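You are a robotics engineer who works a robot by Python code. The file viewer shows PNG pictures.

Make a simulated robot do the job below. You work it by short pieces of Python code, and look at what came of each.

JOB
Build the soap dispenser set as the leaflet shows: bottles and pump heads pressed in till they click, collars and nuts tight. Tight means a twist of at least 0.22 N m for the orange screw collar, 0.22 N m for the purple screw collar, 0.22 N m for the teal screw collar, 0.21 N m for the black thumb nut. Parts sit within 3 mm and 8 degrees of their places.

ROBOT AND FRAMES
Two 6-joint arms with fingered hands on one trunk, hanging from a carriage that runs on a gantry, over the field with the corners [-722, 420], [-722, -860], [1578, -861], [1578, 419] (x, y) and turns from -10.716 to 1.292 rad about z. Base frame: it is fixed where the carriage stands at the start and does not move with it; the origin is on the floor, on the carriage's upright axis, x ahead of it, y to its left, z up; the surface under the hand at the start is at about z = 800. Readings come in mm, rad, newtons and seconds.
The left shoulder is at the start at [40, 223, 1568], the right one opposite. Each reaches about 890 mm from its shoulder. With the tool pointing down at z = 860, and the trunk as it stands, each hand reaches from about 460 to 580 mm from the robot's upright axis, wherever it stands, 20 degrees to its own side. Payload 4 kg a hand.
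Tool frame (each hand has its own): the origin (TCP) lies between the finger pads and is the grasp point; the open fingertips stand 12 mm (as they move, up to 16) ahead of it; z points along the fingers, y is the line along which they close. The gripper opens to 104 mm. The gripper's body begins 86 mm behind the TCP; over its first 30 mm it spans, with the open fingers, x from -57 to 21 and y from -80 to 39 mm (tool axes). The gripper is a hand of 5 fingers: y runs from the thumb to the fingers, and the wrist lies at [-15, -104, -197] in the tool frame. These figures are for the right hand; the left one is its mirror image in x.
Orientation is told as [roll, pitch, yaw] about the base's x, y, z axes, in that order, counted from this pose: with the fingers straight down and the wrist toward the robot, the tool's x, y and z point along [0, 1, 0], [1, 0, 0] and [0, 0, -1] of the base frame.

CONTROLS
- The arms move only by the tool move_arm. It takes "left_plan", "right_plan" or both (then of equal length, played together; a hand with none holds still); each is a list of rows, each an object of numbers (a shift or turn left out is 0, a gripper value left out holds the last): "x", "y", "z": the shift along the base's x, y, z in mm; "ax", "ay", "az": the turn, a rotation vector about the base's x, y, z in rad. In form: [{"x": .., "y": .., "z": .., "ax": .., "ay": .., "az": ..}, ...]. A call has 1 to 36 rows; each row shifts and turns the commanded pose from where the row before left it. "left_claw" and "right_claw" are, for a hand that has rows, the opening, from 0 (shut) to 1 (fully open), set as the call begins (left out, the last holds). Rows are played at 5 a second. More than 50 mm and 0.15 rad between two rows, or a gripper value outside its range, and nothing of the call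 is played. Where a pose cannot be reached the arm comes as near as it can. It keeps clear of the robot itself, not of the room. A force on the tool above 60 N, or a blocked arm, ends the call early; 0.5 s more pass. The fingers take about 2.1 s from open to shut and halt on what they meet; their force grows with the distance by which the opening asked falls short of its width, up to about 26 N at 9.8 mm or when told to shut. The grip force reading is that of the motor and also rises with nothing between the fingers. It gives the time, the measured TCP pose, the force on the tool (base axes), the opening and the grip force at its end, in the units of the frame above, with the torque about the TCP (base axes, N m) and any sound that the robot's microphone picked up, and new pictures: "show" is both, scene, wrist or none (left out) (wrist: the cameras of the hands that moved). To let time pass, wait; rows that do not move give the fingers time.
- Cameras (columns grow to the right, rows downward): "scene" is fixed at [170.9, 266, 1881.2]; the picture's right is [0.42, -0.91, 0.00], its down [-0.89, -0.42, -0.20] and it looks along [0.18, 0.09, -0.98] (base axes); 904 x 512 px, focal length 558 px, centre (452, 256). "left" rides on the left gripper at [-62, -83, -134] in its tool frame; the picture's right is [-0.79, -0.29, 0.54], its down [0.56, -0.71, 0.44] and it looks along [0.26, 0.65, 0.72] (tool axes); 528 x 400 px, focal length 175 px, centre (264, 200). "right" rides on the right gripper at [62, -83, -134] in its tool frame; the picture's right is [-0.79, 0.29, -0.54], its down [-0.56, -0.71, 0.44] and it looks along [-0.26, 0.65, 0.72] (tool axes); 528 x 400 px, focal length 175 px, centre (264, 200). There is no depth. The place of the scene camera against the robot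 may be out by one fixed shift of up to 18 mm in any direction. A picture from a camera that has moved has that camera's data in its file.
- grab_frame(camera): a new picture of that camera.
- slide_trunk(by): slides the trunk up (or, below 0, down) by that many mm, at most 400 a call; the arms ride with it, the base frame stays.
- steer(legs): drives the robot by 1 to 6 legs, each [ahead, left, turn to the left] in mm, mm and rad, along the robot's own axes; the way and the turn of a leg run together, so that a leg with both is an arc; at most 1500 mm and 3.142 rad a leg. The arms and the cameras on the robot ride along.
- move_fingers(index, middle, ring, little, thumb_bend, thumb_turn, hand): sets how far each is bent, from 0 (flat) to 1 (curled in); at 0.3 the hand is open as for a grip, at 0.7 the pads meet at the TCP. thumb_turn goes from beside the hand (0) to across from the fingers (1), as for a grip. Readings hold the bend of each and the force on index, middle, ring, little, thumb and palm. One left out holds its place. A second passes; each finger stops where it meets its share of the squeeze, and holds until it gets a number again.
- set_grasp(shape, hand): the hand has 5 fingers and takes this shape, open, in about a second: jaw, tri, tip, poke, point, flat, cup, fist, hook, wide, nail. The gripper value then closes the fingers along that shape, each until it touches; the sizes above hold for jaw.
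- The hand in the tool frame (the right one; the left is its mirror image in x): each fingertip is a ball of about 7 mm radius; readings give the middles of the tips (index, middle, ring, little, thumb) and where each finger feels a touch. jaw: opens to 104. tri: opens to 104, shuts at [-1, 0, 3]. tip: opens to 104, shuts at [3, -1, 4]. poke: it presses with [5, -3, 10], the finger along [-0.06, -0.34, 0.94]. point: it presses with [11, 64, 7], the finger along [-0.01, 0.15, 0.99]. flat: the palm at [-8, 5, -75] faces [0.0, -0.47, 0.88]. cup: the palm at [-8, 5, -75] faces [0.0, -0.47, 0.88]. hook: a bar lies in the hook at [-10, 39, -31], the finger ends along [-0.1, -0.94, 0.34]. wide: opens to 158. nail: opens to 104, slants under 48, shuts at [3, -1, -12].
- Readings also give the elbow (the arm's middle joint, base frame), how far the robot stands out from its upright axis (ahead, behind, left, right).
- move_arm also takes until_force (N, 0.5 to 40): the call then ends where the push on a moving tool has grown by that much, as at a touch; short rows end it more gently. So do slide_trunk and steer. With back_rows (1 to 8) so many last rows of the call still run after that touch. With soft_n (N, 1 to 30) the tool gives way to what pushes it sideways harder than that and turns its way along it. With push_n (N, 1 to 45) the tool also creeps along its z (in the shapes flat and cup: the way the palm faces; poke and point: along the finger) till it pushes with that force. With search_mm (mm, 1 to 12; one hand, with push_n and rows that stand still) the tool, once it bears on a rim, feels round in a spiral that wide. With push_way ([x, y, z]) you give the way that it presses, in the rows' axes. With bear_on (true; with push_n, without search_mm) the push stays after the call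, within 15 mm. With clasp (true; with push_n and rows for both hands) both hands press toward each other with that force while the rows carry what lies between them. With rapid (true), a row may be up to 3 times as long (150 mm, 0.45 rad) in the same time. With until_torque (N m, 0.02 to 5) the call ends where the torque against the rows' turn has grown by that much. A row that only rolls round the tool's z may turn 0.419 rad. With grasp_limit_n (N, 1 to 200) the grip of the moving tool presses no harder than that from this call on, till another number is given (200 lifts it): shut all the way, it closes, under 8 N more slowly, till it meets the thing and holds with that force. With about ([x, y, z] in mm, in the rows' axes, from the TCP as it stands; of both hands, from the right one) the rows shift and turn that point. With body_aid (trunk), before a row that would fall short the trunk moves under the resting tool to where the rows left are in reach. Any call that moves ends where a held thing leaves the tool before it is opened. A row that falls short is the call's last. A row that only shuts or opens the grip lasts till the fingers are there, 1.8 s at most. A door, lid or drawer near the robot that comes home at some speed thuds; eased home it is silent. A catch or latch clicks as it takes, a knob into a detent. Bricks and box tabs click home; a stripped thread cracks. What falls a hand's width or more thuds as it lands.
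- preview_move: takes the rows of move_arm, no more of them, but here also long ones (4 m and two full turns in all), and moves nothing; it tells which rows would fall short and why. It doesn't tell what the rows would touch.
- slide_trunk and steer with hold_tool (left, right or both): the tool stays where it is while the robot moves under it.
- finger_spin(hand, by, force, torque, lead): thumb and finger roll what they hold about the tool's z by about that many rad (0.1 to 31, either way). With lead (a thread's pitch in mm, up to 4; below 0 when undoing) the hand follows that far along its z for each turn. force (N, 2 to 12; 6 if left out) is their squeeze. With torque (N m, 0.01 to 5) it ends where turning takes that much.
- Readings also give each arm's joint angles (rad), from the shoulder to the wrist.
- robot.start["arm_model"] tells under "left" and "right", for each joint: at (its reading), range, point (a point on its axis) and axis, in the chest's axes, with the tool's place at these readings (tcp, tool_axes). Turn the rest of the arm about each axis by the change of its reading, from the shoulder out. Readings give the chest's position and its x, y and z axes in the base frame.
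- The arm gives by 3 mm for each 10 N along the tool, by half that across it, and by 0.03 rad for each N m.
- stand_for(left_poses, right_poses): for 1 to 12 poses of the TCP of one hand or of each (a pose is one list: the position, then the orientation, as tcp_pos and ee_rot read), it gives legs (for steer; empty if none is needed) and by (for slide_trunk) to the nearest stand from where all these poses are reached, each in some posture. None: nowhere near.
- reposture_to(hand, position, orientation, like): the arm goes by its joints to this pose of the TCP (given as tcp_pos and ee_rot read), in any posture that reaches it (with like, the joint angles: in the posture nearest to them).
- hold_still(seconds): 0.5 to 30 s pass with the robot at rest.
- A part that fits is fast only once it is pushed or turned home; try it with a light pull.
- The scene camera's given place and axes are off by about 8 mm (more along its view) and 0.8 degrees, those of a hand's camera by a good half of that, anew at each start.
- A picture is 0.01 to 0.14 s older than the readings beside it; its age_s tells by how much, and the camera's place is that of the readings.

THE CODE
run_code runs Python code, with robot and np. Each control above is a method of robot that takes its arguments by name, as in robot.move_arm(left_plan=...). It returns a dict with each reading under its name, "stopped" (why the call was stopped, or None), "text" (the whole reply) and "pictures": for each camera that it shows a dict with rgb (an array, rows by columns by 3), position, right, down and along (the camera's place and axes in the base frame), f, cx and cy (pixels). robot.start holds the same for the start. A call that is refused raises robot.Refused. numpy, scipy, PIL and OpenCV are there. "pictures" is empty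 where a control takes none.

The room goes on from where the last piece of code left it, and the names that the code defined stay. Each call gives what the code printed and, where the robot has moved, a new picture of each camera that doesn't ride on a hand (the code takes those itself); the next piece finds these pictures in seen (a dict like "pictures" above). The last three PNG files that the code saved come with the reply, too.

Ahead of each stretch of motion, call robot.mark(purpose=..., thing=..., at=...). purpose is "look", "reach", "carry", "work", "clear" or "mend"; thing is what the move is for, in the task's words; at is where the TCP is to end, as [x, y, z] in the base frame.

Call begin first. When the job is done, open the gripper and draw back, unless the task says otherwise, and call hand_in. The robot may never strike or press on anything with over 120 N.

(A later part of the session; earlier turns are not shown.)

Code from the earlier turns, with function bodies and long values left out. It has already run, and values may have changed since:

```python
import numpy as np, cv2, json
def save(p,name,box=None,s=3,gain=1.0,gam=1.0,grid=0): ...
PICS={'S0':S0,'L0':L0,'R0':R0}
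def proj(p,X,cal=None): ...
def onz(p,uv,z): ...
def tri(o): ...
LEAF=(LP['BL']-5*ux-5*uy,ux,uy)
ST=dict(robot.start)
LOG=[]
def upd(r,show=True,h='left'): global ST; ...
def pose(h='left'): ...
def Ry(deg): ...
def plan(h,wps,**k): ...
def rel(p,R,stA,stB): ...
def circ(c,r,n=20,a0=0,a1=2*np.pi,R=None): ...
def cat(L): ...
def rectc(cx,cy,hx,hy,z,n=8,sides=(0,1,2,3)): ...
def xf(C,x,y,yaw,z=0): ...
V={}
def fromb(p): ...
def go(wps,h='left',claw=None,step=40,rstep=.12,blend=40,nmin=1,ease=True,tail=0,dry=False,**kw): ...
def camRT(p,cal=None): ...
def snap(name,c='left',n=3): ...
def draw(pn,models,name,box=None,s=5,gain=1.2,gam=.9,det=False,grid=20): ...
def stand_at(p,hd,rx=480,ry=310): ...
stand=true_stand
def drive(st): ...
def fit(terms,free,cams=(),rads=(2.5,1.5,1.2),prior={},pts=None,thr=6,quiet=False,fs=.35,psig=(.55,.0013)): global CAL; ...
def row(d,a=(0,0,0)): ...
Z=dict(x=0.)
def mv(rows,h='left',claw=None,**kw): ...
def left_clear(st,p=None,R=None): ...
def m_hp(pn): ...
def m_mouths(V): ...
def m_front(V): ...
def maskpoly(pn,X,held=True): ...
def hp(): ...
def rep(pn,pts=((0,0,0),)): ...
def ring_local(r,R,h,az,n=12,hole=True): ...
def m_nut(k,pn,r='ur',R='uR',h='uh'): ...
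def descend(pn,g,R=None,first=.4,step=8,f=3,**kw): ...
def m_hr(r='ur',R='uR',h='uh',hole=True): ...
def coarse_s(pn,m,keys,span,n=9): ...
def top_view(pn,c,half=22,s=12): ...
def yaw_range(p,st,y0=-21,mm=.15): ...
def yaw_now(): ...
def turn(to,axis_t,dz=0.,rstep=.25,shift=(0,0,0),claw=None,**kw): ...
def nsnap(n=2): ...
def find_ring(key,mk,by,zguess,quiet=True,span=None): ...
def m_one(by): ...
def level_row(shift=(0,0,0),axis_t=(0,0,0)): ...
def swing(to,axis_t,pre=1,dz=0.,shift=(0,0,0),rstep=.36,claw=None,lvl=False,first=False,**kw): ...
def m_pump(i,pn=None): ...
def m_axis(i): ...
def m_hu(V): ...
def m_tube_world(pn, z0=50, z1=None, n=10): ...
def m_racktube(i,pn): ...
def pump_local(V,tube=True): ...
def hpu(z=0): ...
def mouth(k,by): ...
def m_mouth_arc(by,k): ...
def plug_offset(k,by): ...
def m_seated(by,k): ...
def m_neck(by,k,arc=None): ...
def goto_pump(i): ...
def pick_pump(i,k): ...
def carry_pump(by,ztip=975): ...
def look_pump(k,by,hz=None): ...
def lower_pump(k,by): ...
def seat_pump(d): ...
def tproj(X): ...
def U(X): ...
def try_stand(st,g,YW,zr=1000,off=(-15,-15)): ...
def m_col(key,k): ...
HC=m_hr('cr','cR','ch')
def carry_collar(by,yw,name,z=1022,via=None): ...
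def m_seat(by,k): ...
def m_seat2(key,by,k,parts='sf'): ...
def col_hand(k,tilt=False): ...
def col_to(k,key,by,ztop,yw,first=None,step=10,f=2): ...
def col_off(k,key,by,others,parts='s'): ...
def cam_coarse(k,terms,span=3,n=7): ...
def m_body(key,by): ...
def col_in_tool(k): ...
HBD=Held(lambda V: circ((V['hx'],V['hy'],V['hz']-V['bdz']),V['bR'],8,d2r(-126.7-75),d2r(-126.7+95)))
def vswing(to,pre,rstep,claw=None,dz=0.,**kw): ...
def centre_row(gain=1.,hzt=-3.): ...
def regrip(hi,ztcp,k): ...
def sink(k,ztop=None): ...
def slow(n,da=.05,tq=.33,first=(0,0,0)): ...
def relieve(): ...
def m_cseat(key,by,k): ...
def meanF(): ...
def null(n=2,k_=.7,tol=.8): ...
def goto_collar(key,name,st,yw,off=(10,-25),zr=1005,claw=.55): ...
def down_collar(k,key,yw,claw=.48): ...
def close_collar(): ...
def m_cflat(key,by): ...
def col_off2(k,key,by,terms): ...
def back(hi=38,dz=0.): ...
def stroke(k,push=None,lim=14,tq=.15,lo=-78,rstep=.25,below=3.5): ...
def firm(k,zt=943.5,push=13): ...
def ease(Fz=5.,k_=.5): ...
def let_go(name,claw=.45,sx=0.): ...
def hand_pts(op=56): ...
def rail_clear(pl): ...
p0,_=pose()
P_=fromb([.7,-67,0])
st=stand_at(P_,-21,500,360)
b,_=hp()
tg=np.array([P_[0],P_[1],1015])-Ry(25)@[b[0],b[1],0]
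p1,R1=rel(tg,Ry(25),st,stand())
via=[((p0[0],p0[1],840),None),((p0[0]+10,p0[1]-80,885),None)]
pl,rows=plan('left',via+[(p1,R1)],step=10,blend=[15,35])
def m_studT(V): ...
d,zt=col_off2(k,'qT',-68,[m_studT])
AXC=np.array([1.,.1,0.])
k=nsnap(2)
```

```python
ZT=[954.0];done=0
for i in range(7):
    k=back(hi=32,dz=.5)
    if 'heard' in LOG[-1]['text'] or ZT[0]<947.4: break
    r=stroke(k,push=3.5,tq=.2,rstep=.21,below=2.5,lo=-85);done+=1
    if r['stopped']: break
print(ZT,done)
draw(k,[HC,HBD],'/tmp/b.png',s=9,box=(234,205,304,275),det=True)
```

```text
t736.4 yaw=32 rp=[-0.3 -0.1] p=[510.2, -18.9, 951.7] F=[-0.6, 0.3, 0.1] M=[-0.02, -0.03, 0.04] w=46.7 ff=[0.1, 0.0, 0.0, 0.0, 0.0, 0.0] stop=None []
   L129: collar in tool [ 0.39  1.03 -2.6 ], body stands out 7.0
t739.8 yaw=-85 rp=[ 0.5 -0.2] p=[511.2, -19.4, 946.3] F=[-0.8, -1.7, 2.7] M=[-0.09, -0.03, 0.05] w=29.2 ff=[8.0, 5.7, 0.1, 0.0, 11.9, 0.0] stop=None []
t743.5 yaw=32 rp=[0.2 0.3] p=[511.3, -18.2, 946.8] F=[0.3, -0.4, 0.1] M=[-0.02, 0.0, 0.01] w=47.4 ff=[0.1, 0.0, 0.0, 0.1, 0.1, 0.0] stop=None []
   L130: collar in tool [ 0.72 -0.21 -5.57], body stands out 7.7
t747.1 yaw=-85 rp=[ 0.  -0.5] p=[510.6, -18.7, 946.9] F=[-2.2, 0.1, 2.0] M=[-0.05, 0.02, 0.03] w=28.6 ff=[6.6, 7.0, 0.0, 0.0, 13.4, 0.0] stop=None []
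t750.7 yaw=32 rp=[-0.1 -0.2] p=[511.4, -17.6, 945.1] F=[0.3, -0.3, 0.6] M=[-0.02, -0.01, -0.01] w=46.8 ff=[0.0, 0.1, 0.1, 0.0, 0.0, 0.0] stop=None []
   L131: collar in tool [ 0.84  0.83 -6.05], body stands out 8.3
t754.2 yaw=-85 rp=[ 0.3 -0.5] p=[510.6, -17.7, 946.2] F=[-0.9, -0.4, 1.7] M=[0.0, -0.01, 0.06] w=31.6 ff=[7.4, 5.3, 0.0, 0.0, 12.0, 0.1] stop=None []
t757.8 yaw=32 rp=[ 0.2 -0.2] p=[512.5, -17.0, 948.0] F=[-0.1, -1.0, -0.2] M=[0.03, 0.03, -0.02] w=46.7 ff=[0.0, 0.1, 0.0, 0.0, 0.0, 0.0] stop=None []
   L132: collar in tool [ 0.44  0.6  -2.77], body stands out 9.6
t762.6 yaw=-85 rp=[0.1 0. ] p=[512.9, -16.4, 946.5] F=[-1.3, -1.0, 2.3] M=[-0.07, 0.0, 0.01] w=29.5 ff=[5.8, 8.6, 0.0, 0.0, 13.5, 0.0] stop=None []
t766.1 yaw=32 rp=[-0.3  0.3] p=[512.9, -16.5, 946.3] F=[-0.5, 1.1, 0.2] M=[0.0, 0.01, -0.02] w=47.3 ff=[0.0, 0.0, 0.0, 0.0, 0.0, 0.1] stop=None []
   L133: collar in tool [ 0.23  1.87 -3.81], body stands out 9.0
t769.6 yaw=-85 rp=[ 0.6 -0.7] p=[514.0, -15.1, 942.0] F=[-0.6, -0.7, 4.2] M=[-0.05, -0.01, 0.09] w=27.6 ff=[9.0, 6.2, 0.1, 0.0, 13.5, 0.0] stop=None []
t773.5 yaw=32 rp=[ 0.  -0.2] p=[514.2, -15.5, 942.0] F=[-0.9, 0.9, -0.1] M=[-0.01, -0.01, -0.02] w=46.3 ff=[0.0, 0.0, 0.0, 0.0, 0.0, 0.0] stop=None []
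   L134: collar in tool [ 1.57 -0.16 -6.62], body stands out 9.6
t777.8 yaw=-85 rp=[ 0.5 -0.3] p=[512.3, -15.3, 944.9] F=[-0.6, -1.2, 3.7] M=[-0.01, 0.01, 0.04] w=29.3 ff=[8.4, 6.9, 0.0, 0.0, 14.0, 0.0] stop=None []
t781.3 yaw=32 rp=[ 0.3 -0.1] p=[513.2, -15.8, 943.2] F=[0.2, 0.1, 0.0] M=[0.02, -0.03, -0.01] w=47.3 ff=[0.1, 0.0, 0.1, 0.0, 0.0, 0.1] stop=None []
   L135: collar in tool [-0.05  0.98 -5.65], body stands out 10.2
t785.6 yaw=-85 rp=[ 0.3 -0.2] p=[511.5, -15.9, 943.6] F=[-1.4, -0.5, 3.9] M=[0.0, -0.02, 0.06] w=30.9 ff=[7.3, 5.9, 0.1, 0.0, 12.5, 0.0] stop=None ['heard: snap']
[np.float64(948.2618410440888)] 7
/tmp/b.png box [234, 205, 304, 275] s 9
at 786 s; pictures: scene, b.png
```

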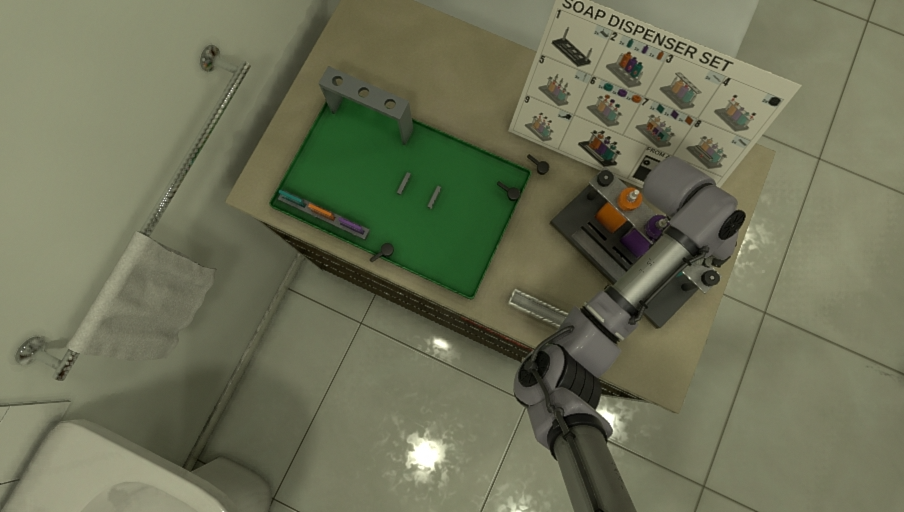

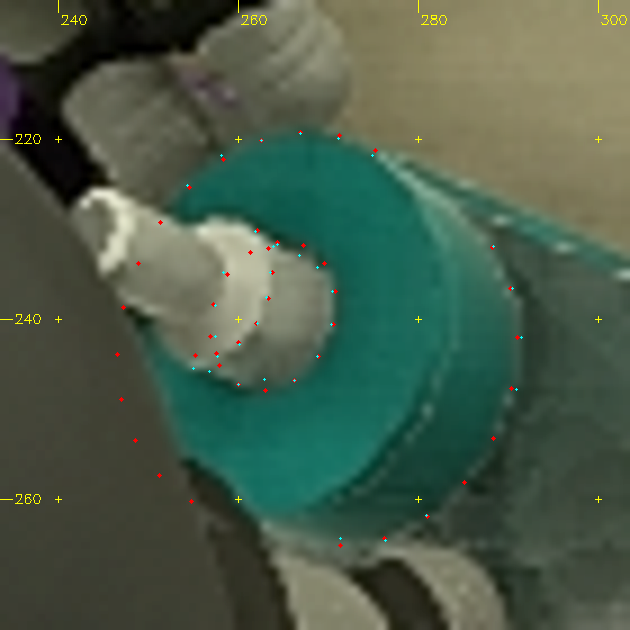

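```python
for i in range(3):
    k=back(hi=32,dz=1)
    if V['bdz']>12.7: break
    r=stroke(k,push=3.5,tq=.2,rstep=.21,below=2.5,lo=-85)
    if r['stopped']: break
print(ZT)
draw(k,[HC,HBD],'/tmp/b.png',s=9,box=(234,205,304,275),det=True)
```

```text
t789.1 yaw=32 rp=[-0.1 -0.1] p=[514.5, -15.9, 944.9] F=[0.6, -0.7, -0.9] M=[0.0, 0.06, -0.01] w=47.8 ff=[0.1, 0.0, 0.0, 0.1, 0.0, 0.1] stop=None ['heard: pop']
   L136: collar in tool [ 1.47 -0.89 -3.37], body stands out 12.4
t792.9 yaw=-85 rp=[0.2 0.3] p=[511.1, -16.7, 942.0] F=[-2.1, 0.6, 2.7] M=[-0.01, -0.03, -0.01] w=30.6 ff=[6.4, 7.5, 0.0, 0.0, 13.2, 0.1] stop=None ['heard: snap']
t797.0 yaw=32 rp=[0.2 0.2] p=[514.7, -16.0, 943.7] F=[-0.4, 0.3, -0.1] M=[0.03, -0.02, -0.01] w=47.2 ff=[0.1, 0.0, 0.0, 0.0, 0.0, 0.1] stop=None ['heard: pop']
   L137: collar in tool [ 0.51  0.12 -3.83], body stands out 13.3
[np.float64(946.666238340606)]
/tmp/b.png box [234, 205, 304, 275] s 9
at 797 s; pictures: scene, b.png
```

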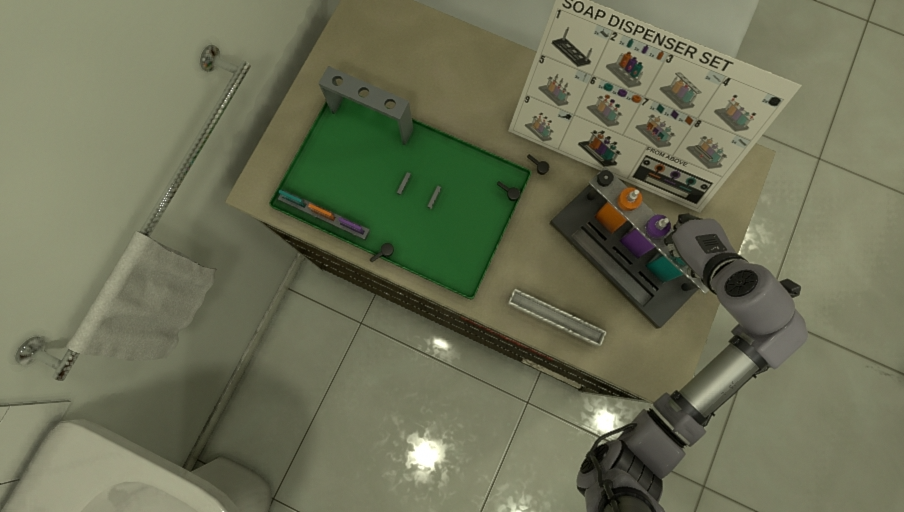

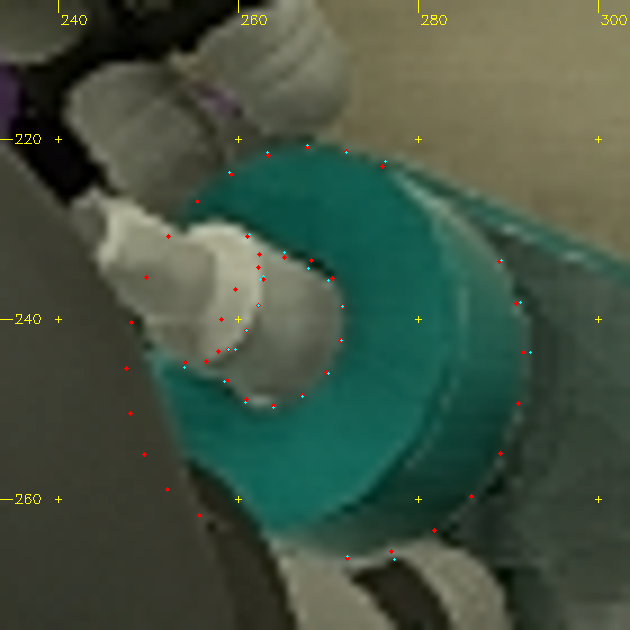

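```python
firm(k)
r=slow(20,da=.1,tq=.13)
```

```text
t798.5 stop=None p=[514.  -16.3 942.2] rpy=[ 0.2  0.3 32. ] F=[0.0, 1.0, -0.4] M=[0.02, -0.04, 0.03] w=28.8 gf=20.3 ff=[8.5, 9.1, 0.0, 0.0, 16.8, 0.0]
   left_mean force: [-0.23, 0.02, 0.19]
   left_touch: [[-5.7, 17.2, 4.2], [8.0, 17.0, 4.1], -, -, [-1.2, -19.7, 3.2]]
   right_mean force: [0.06, -0.02, 0.06]
   left joints allow a turn about the tool's z of: [2.793, -1.222]
t799.4 stop=None p=[514.7 -15.5 939.5] rpy=[-0.2 -0.1 32.1] F=[-4.0, 0.9, 13.5] M=[-0.01, 0.1, 0.0] w=27.0 gf=26.5 ff=[12.4, 13.3, 0.0, 0.1, 27.2, 0.0]
   left_mean force: [-4.05, 0.36, 13.57]
   left_touch: [[-6.1, 16.4, 2.6], [8.2, 15.9, 2.6], -, -, [-0.6, -19.8, 2.7]]
   right_mean force: [-0.01, -0.05, 0.07]
   left joints allow a turn about the tool's z of: [2.793, -1.222]
   heard: snap
t803.4 yaw=-58.9 p=[514.4, -15.6, 939.3] F=[-1.6, 1.1, 2.4] M=[0.02, 0.0, 0.13] w=26.9 ff=[13.1, 13.1, 0.1, 0.0, 24.2, 0.0] stop=stopped in row 17 (left hand): the torque grew by the amount asked; the commanded pose is now the measured one ['heard: pop']
at 803 s; pictures: scene
```

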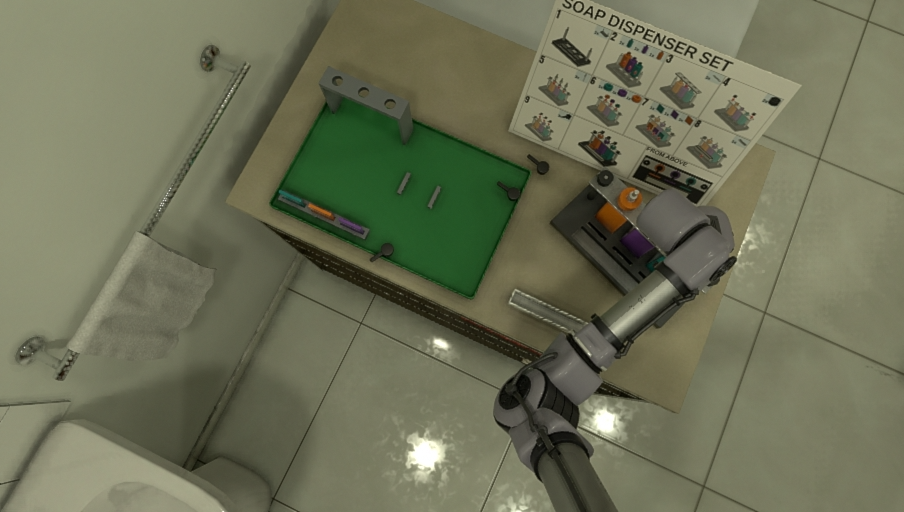

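```python
mv([row([-1.5,.3,0]),row([-.8,0,0]),Z,Z],push_n=12)
r=slow(3,da=.04,tq=.3)
```

```text
t804.5 stop=None p=[513.4 -14.9 941.6] rpy=[  0.6  -0.3 -58.8] F=[-1.4, 0.4, 12.6] M=[0.0, 0.07, 0.15] w=27.0 gf=26.0 ff=[13.6, 14.1, 0.0, 0.0, 25.6, 0.0]
   left_mean force: [-1.36, 1.44, 11.44]
   left_touch: [[-7.3, 16.8, 4.8], [7.8, 15.5, 3.9], -, -, [-1.5, -18.5, 3.1]]
   right_mean force: [0.12, 0.06, -0.02]
   left joints allow a turn about the tool's z of: [1.222, -2.793]
   heard: snap
t806.0 yaw=-65.6 p=[513.6, -15.3, 941.3] F=[1.0, 3.7, 12.1] M=[-0.05, 0.05, 0.32] w=27.5 ff=[13.1, 15.3, 0.1, 0.0, 25.9, 0.0] stop=None ['left_mean force: [0.42, 2.92, 11.75]']
at 806 s; pictures: scene
```

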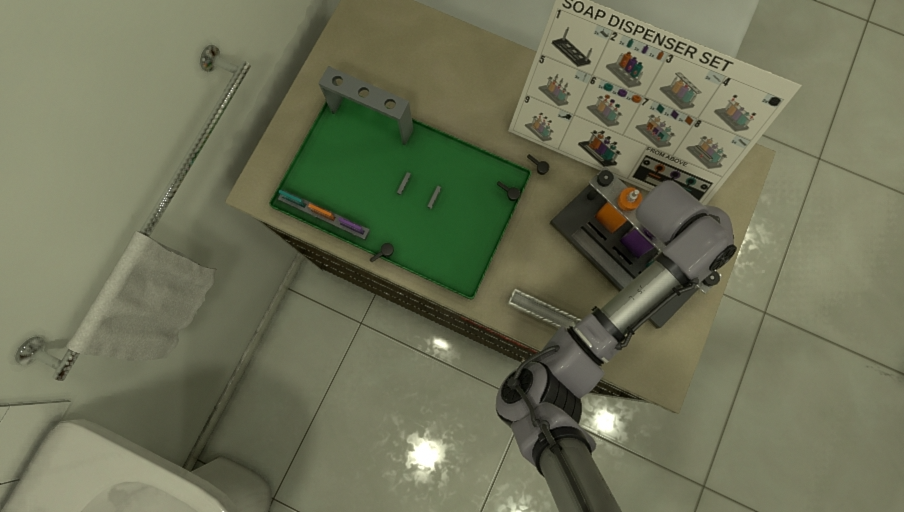

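```python
R=pose()[1]
upd(robot.move_arm(left_plan=[row([.2,.25,0],(0,0,.06)),row([.2,.25,0],(0,0,.06)),Z,Z,Z,Z],about=(R@AXC).tolist(),grasp_limit_n=15))
def ease(Fz=5.,k_=.4):
    F=meanF();dF=max(0,F[2]-Fz);up=dF*.5
    s_=np.array([k_*(F[0]+.28*dF+.12*min(F[2],Fz)),k_*F[1],0])
    mv([row(s_*.7+[0,0,up*.5]),row(s_*.3+[0,0,up*.5]),Z,Z,Z,Z]);return meanF()
def bad(F): return np.hypot(F[0]+.12*F[2],F[1])
F=ease()
if bad(F)>1.0: F=ease()
print(bad(F))
```

```text
t807.3 stop=None p=[513.  -18.4 939.8] rpy=[  0.5  -0.8 -59.2] F=[-3.1, -0.4, 11.1] M=[-0.06, -0.02, 0.13] w=28.5 gf=14.9 ff=[7.4, 8.6, 0.0, 0.0, 14.5, 0.1]
   left_mean force: [-2.13, 0.2, 11.23]
   left_touch: [[-6.1, 16.7, 4.5], [7.7, 16.0, 4.1], -, -, [0.5, -18.5, 3.6]]
   right_mean force: [-0.15, 0.07, -0.06]
   left joints allow a turn about the tool's z of: [1.222, -2.793]
t808.6 stop=None p=[512.9 -17.9 940.3] rpy=[  0.1  -0.6 -59.1] F=[0.5, -2.2, 6.0] M=[-0.07, -0.07, 0.03] w=28.4 gf=15.4 ff=[8.1, 8.4, 0.0, 0.0, 13.2, 0.0]
   left_mean force: [0.26, -1.54, 6.31]
   left_touch: [[-5.7, 16.9, 3.8], [7.8, 15.7, 4.0], -, -, [-0.5, -19.8, 2.3]]
   right_mean force: [-0.34, -0.29, 0.11]
   left joints allow a turn about the tool's z of: [1.222, -2.793]
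t809.9 stop=None p=[512.5 -15.4 940.4] rpy=[  0.1  -0.6 -59.3] F=[1.6, -1.5, 4.1] M=[-0.04, -0.07, -0.05] w=28.7 gf=15.3 ff=[8.4, 7.3, 0.1, 0.0, 14.0, 0.0]
   left_mean force: [0.88, -0.89, 3.82]
   left_touch: [[-6.1, 15.9, 4.2], [8.4, 16.2, 4.3], -, -, [-1.2, -18.6, 2.8]]
   right_mean force: [-0.02, -0.22, -0.04]
   left joints allow a turn about the tool's z of: [1.222, -2.793]
1.6073003950724334
at 810 s; pictures: scene
```

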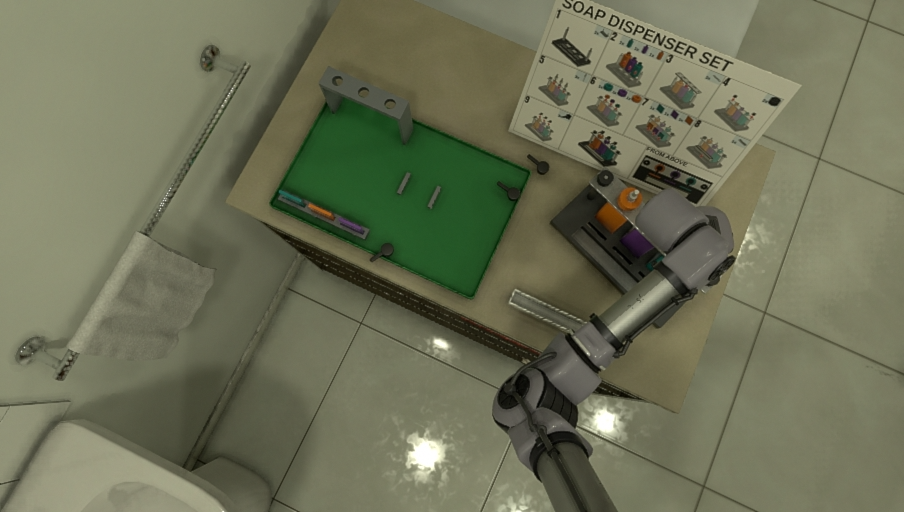

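```python
F=ease(k_=.5)
assert bad(F)<1.2,bad(F)
let_go('teal screw collar',sx=0.1)
k=nsnap(3);KT=k;save(PICS[k],'/tmp/a.png',(204,150,420,350),5,1.3,.9,20)
snap('S22','scene',5)
```

```text
t811.2 stop=None p=[512.6 -15.6 940.4] rpy=[  0.1  -0.5 -59.3] F=[0.6, 1.1, 4.6] M=[-0.04, -0.03, -0.09] w=28.7 gf=14.2 ff=[8.1, 7.0, 0.0, 0.0, 14.6, 0.0]
   left_mean force: [0.3, 0.35, 3.99]
   left_touch: [[-5.3, 15.5, 3.9], [8.2, 16.4, 4.6], -, -, [-0.9, -19.2, 3.1]]
   right_mean force: [-0.27, 0.24, 0.04]
   left joints allow a turn about the tool's z of: [1.222, -2.793]
t814.6 stop=None p=[ 512.9  -18.6 1013.6] rpy=[  0.2  -0.5 -59.3] F=[-0.2, 0.0, 1.2] M=[0.0, 0.03, 0.01] w=46.8 gf=0.0 ff=[0.1, 0.1, 0.1, 0.1, 0.1, 0.0]
   left joints allow a turn about the tool's z of: [0.873, -2.443]
at 815 s; pictures: scene, a.png
```

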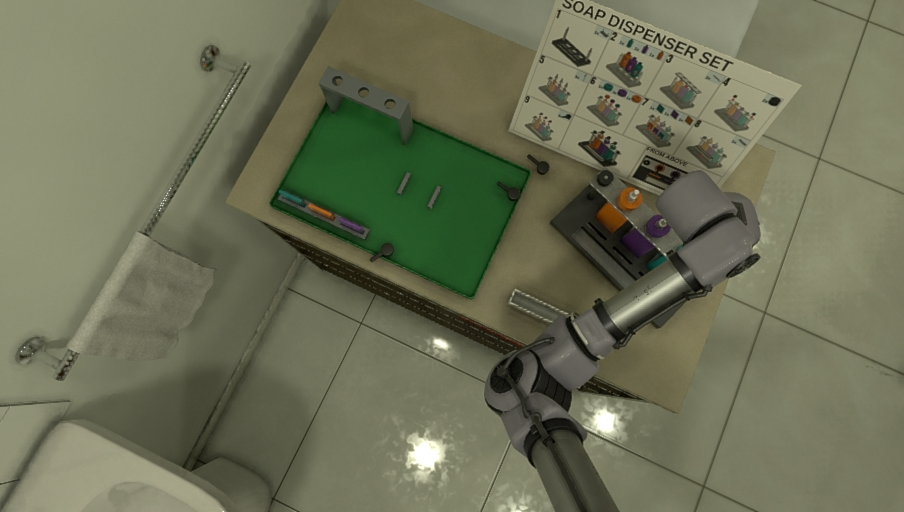

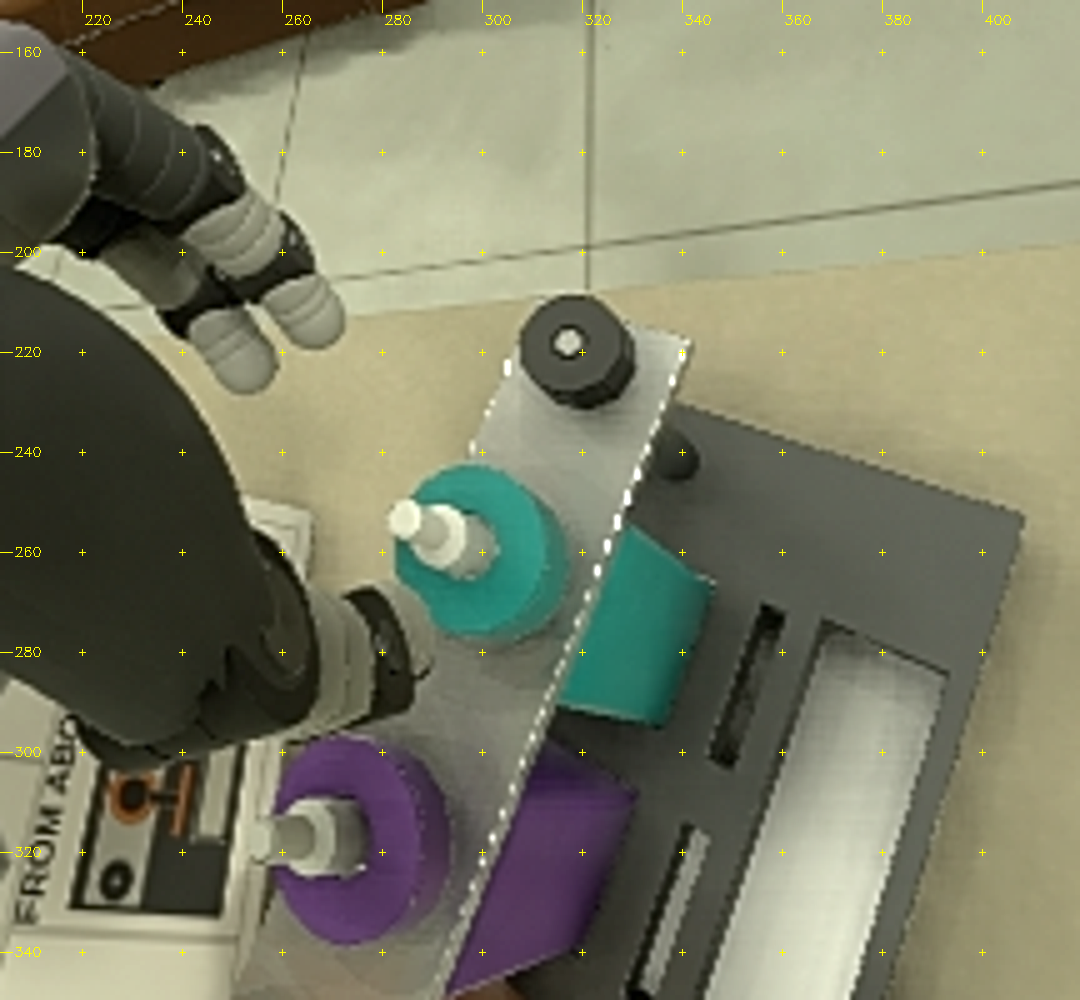

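```python
C0=np.array([328,640,835.])
out=[]
for n_,p in PICS.items():
    try:
        R_,t_=camRT(p)
    except Exception as e: continue
    q_=(C0-t_)@R_
    if q_[2]<30: continue
    u=proj(p,C0)
    if 10<u[0]<p['rgb'].shape[1]-10 and 10<u[1]<p['rgb'].shape[0]-10 and n_[0]!='S': out.append((n_,t_.round(),u.round(),round(np.linalg.norm(q_))))
for o in out: print(o)
save(PICS['S22'],'/tmp/a.png',(270,180,375,250),10,1.5,.8,10)
```

```text
('L0', array([ 212.,  362., 1215.]), array([245., 300.]), 485)
('L1', array([ 655.,  243., 1312.]), array([211., 386.]), 702)
('L14', array([ 365.,  422., 1193.]), array([278., 362.]), 420)
('L49', array([ 525., -167., 1079.]), array([171., 158.]), 866)
('L54', array([ 523., -165., 1076.]), array([167., 154.]), 862)
('L87', array([ 496.,  -65., 1154.]), array([111., 358.]), 792)
('L88', array([ 492.,  -56., 1113.]), array([101., 354.]), 768)
('L89', array([ 492.,  -55., 1097.]), array([ 94., 355.]), 760)
('L90', array([ 493.,  -56., 1087.]), array([ 90., 356.]), 758)
('L92', array([ 514.,  -56., 1087.]), array([113., 283.]), 764)
('L93', array([ 517.,  -57., 1086.]), array([113., 275.]), 765)
('L94', array([ 513.,  -56., 1084.]), array([110., 275.]), 762)
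('L95', array([ 518.,  -56., 1080.]), array([114., 276.]), 762)
('L96', array([ 521.,  -55., 1078.]), array([115., 277.]), 761)
('L97', array([ 521.,  -55., 1074.]), array([113., 276.]), 760)
('L98', array([ 520.,  -54., 1072.]), array([112., 277.]), 758)
('L103', array([ 518.,  -57., 1075.]), array([114., 275.]), 761)
('L106', array([374., 614., 991.]), array([350., 376.]), 165)
('L107', array([339., 634., 955.]), array([397., 335.]), 120)
('L108', array([341., 630., 953.]), array([391., 344.]), 120)
('L109', array([ 526.,   27., 1150.]), array([131., 338.]), 717)
('L110', array([ 525.,   14., 1098.]), array([105., 347.]), 707)
('L112', array([ 534.,    9., 1083.]), array([111., 310.]), 709)
('L113', array([ 535.,   10., 1081.]), array([110., 308.]), 707)
('L114', array([ 539.,   10., 1083.]), array([112., 307.]), 709)
('L115', array([ 536.,    9., 1081.]), array([112., 307.]), 709)
('L116', array([ 537.,    8., 1080.]), array([111., 309.]), 709)
('L118', array([ 538.,    8., 1079.]), array([111., 309.]), 710)
('L119', array([ 538.,   11., 1079.]), array([108., 310.]), 707)
('L120', array([ 540.,   12., 1079.]), array([111., 310.]), 706)
('L121', array([ 538.,   14., 1079.]), array([109., 311.]), 704)
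('L126', array([ 469., -105., 1150.]), array([117., 331.]), 821)
('L127', array([ 465., -107., 1098.]), array([ 92., 337.]), 803)
('L129', array([ 477., -110., 1086.]), array([ 99., 304.]), 805)
('L130', array([ 479., -110., 1081.]), array([ 99., 304.]), 804)
('L131', array([ 479., -110., 1079.]), array([ 97., 304.]), 803)
('L132', array([ 480., -109., 1081.]), array([ 99., 306.]), 803)
('L133', array([ 480., -108., 1080.]), array([ 96., 304.]), 801)
('L134', array([ 481., -108., 1076.]), array([ 97., 305.]), 800)
('L135', array([ 480., -109., 1077.]), array([ 98., 305.]), 801)
('L136', array([ 481., -107., 1079.]), array([ 96., 307.]), 800)
('L137', array([ 482., -108., 1077.]), array([ 97., 305.]), 801)
at 815 s; pictures: a.png
```

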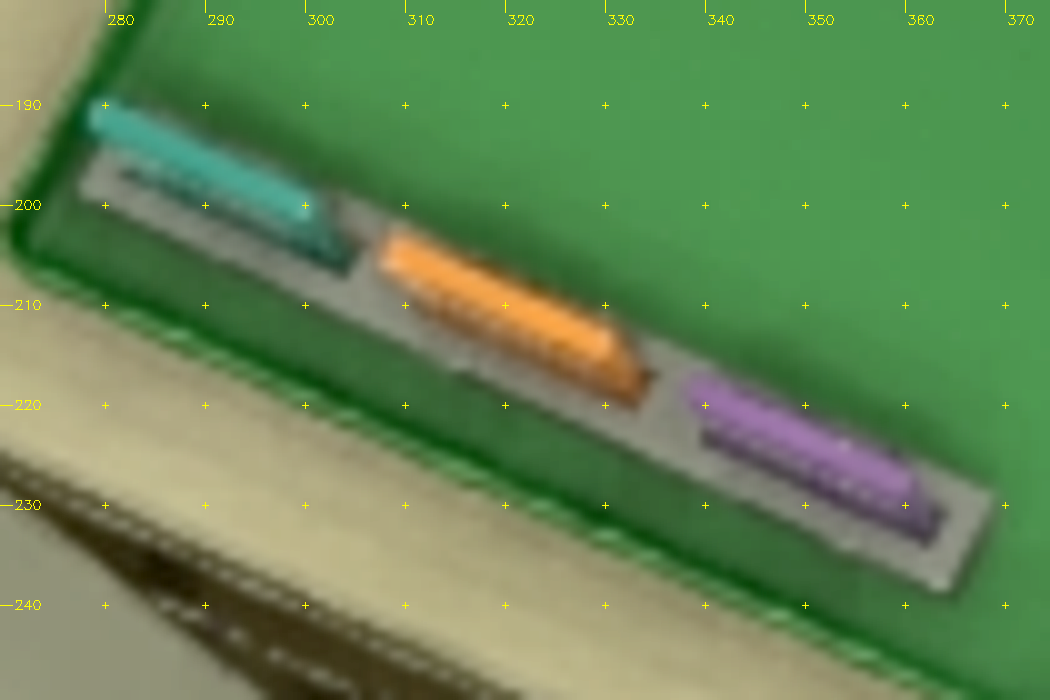

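```python
save(PICS['L107'],'/tmp/a.png',(240,290,528,400),3.6,1.5,.8,20)
save(PICS['L0'],'/tmp/b.png',(215,275,285,325),13,1.6,.8,10)
# best view of leaflet step 7
X7=onz(PICS['S22'],(656,128),900)
print([n for n in PICS if n[0]=='L'][-60:], LEAF if not callable(LEAF) else '')
save(PICS['L79'],'/tmp/c.png',(200,40,400,260),5,1.1,1,20)
```

```text
['L79', 'L80', 'L81', 'L82', 'L83', 'L84', 'L85', 'L86', 'L87', 'L88', 'L89', 'L90', 'L91', 'L92', 'L93', 'L94', 'L95', 'L96', 'L97', 'L98', 'L99', 'L100', 'L101', 'L102', 'L103', 'L104', 'L105', 'L106', 'L107', 'L108', 'L109', 'L110', 'L111', 'L112', 'L113', 'L114', 'L115', 'L116', 'L117', 'L118', 'L119', 'L120', 'L121', 'L122', 'L123', 'L124', 'L125', 'L126', 'L127', 'L128', 'L129', 'L130', 'L131', 'L132', 'L133', 'L134', 'L135', 'L136', 'L137', 'L138'] (array([650.8 , 377.25, 799.93]), array([-0., -1.,  0.]), array([ 0.51, -0.  ,  0.86]))
at 815 s; pictures: a.png, b.png, c.png
```

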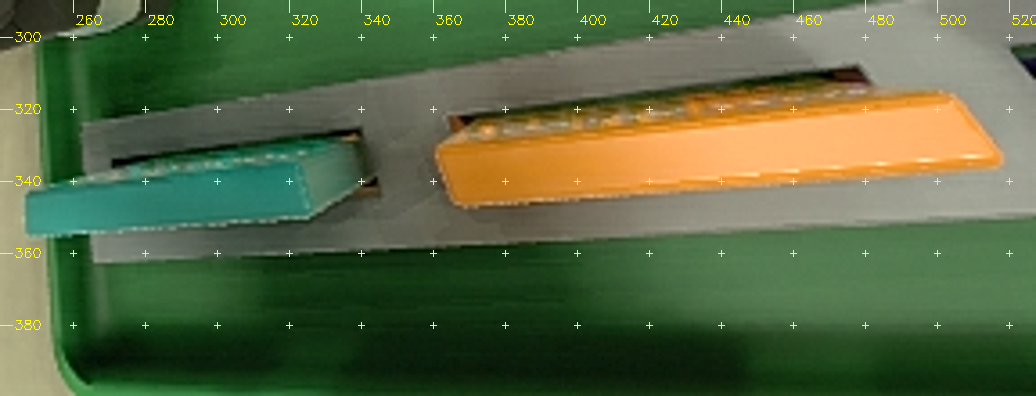

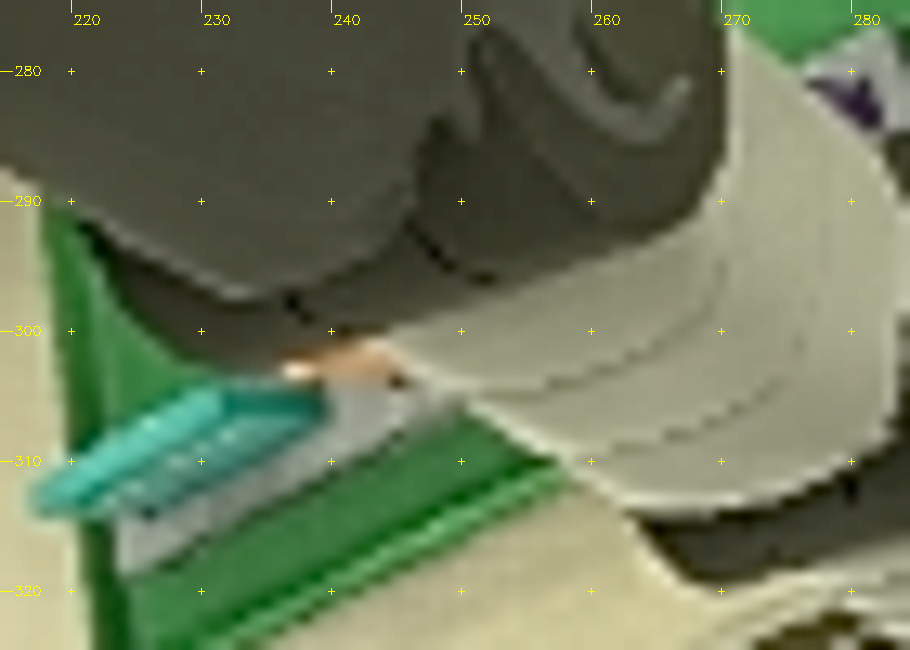

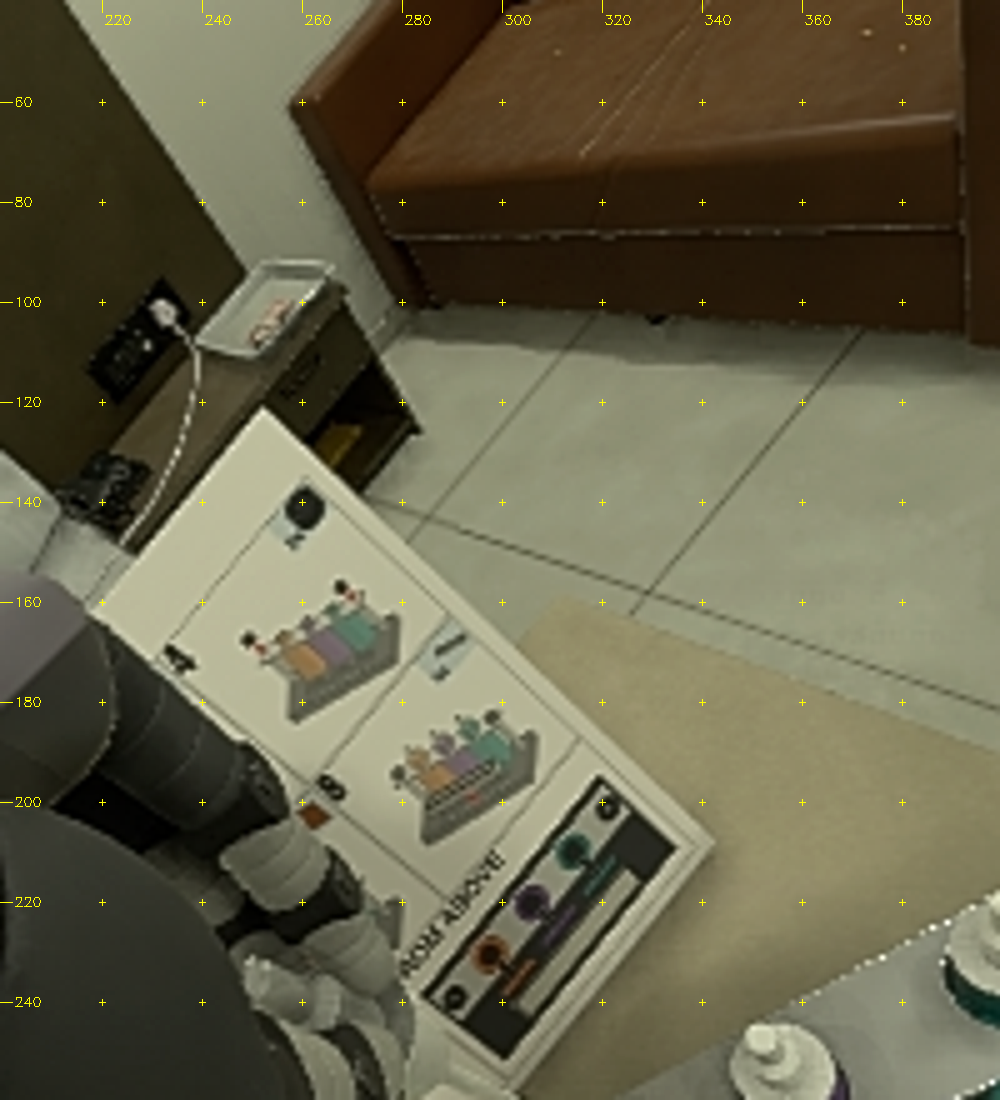

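```python
V.update(lw=23.6,lt=2.7,lz=847.,lTx=328.,lTy=696.,lTw=0.,lOx=328.,lOy=631.,lOw=0.,lPx=328.,lPy=566.,lPw=0.)
def m_lab(key,n=8): 
    def f(V):
        a=rectc(0,0,V['lt'],V['lw'],V['lz'],n,(0,2));b=rectc(0,0,V['lt'],V['lw'],V['lz'],3,(1,3))
        return xf(cat([a,b]),V[key+'x'],V[key+'y'],V[key+'w'])
    return f
for nm,o in dict(T_right_front={'L107':(326,350),'L106':(295,362)},T_right_back={'L107':(321,336),'L106':(296,352)},O_left_front={'L107':(366,347),'L106':(322,376)},O_left_back={'L107':(361,330),'L106':(322,365)},T_left_back={'L107':(246.5,343),'L106':(243,327.5)}).items(): print(nm,tri(o))
for uv in[(504,315),(518,334)]: print(onz(PICS['L107'],uv,847))
for uv in[(278.5,190.5),(300.5,200),(307.5,204.5),(330.5,214),(338,218.5),(361,228.5)]: print(uv,onz(PICS['S22'],uv,847))
```

```text
T_right_front [326.4  669.85 850.76]
T_right_back [331.5  670.56 849.96]
O_left_front [326.52 652.18 851.06]
O_left_back [332.59 651.34 854.77]
T_left_back [331.87 715.2  852.75]
[331.9 604.5 847. ]
[326.6  604.65 847.  ]
(278.5, 190.5) [328.89 719.81 847.  ]
(300.5, 200) [330.08 671.89 847.  ]
(307.5, 204.5) [327.82 655.31 847.  ]
(330.5, 214) [329.83 606.14 847.  ]
(338, 218.5) [327.99 588.88 847.  ]
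(361, 228.5) [329.1  539.75 847.  ]
at 815 s; pictures: none, as the robot has not moved
```

```python
V.update(lw=23.2,lt=2.7,lz=851.,lTx=329.,lTy=693.3,lOx=329.2,lOy=628.8,lPx=328.5,lPy=563.)
terms=[(pn,m_lab(a)) for pn in('L106','L107','L108','S22') for a in('lT','lO')]+[('S22',m_lab('lP')),('L14',m_lab('lP'))]
fit(terms,['lw','lt','lz','lTx','lTy','lTw','lOx','lOy','lOw','lPx','lPy','lPw'],('L106','L107','L108','L14'),rads=(2.5,1.5,1.2),thr=6)
ms=[m_lab(a) for a in('lT','lO','lP')]
draw('L107',ms,'/tmp/a.png',(240,290,528,400),3.6,1.5,.8)
draw('L106',ms,'/tmp/b.png',(230,305,450,400),4.6,1.5,.8)
draw('S22',ms,'/tmp/c.png',(270,180,375,250),10,1.5,.8)
```

```text
lw=23.79(0.17), lt=2.89(0.03), lz=849.56(0.73), lTx=328.76(0.20), lTy=693.77(0.52), lTw=0.04(0.25), lOx=328.76(0.20), lOy=629.18(0.26), lOw=0.12(0.16), lPx=329.02(0.28), lPy=564.12(0.64), lPw=0.65(0.82)
L106 [ 0.57 -0.19 -0.1 ] [-0.01 -0.   -0.03] sd [0.35 0.31 0.46]
L107 [-0.34  0.32  0.17] [-0.01  0.   -0.01] sd [0.22 0.27 0.38]
L108 [0.01 0.13 0.07] [0.   0.   0.03] sd [0.23 0.27 0.38]
L14 [-0.07  0.11  0.05] [ 0.01  0.01 -0.  ] sd [0.37 0.47 0.54]
L106:22:0.35 L106:10:0.19 L107:17:0.23 L107:22:0.19 L108:17:0.20 L108:20:0.17 S22:18:0.20 S22:20:0.17 S22:16:0.08 L14:22:0.22
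/tmp/a.png box [240, 290, 528, 400] s 3.6
/tmp/b.png box [230, 305, 450, 400] s 4.6
/tmp/c.png box [270, 180, 375, 250] s 10
at 815 s; pictures: a.png, b.png, c.png
```

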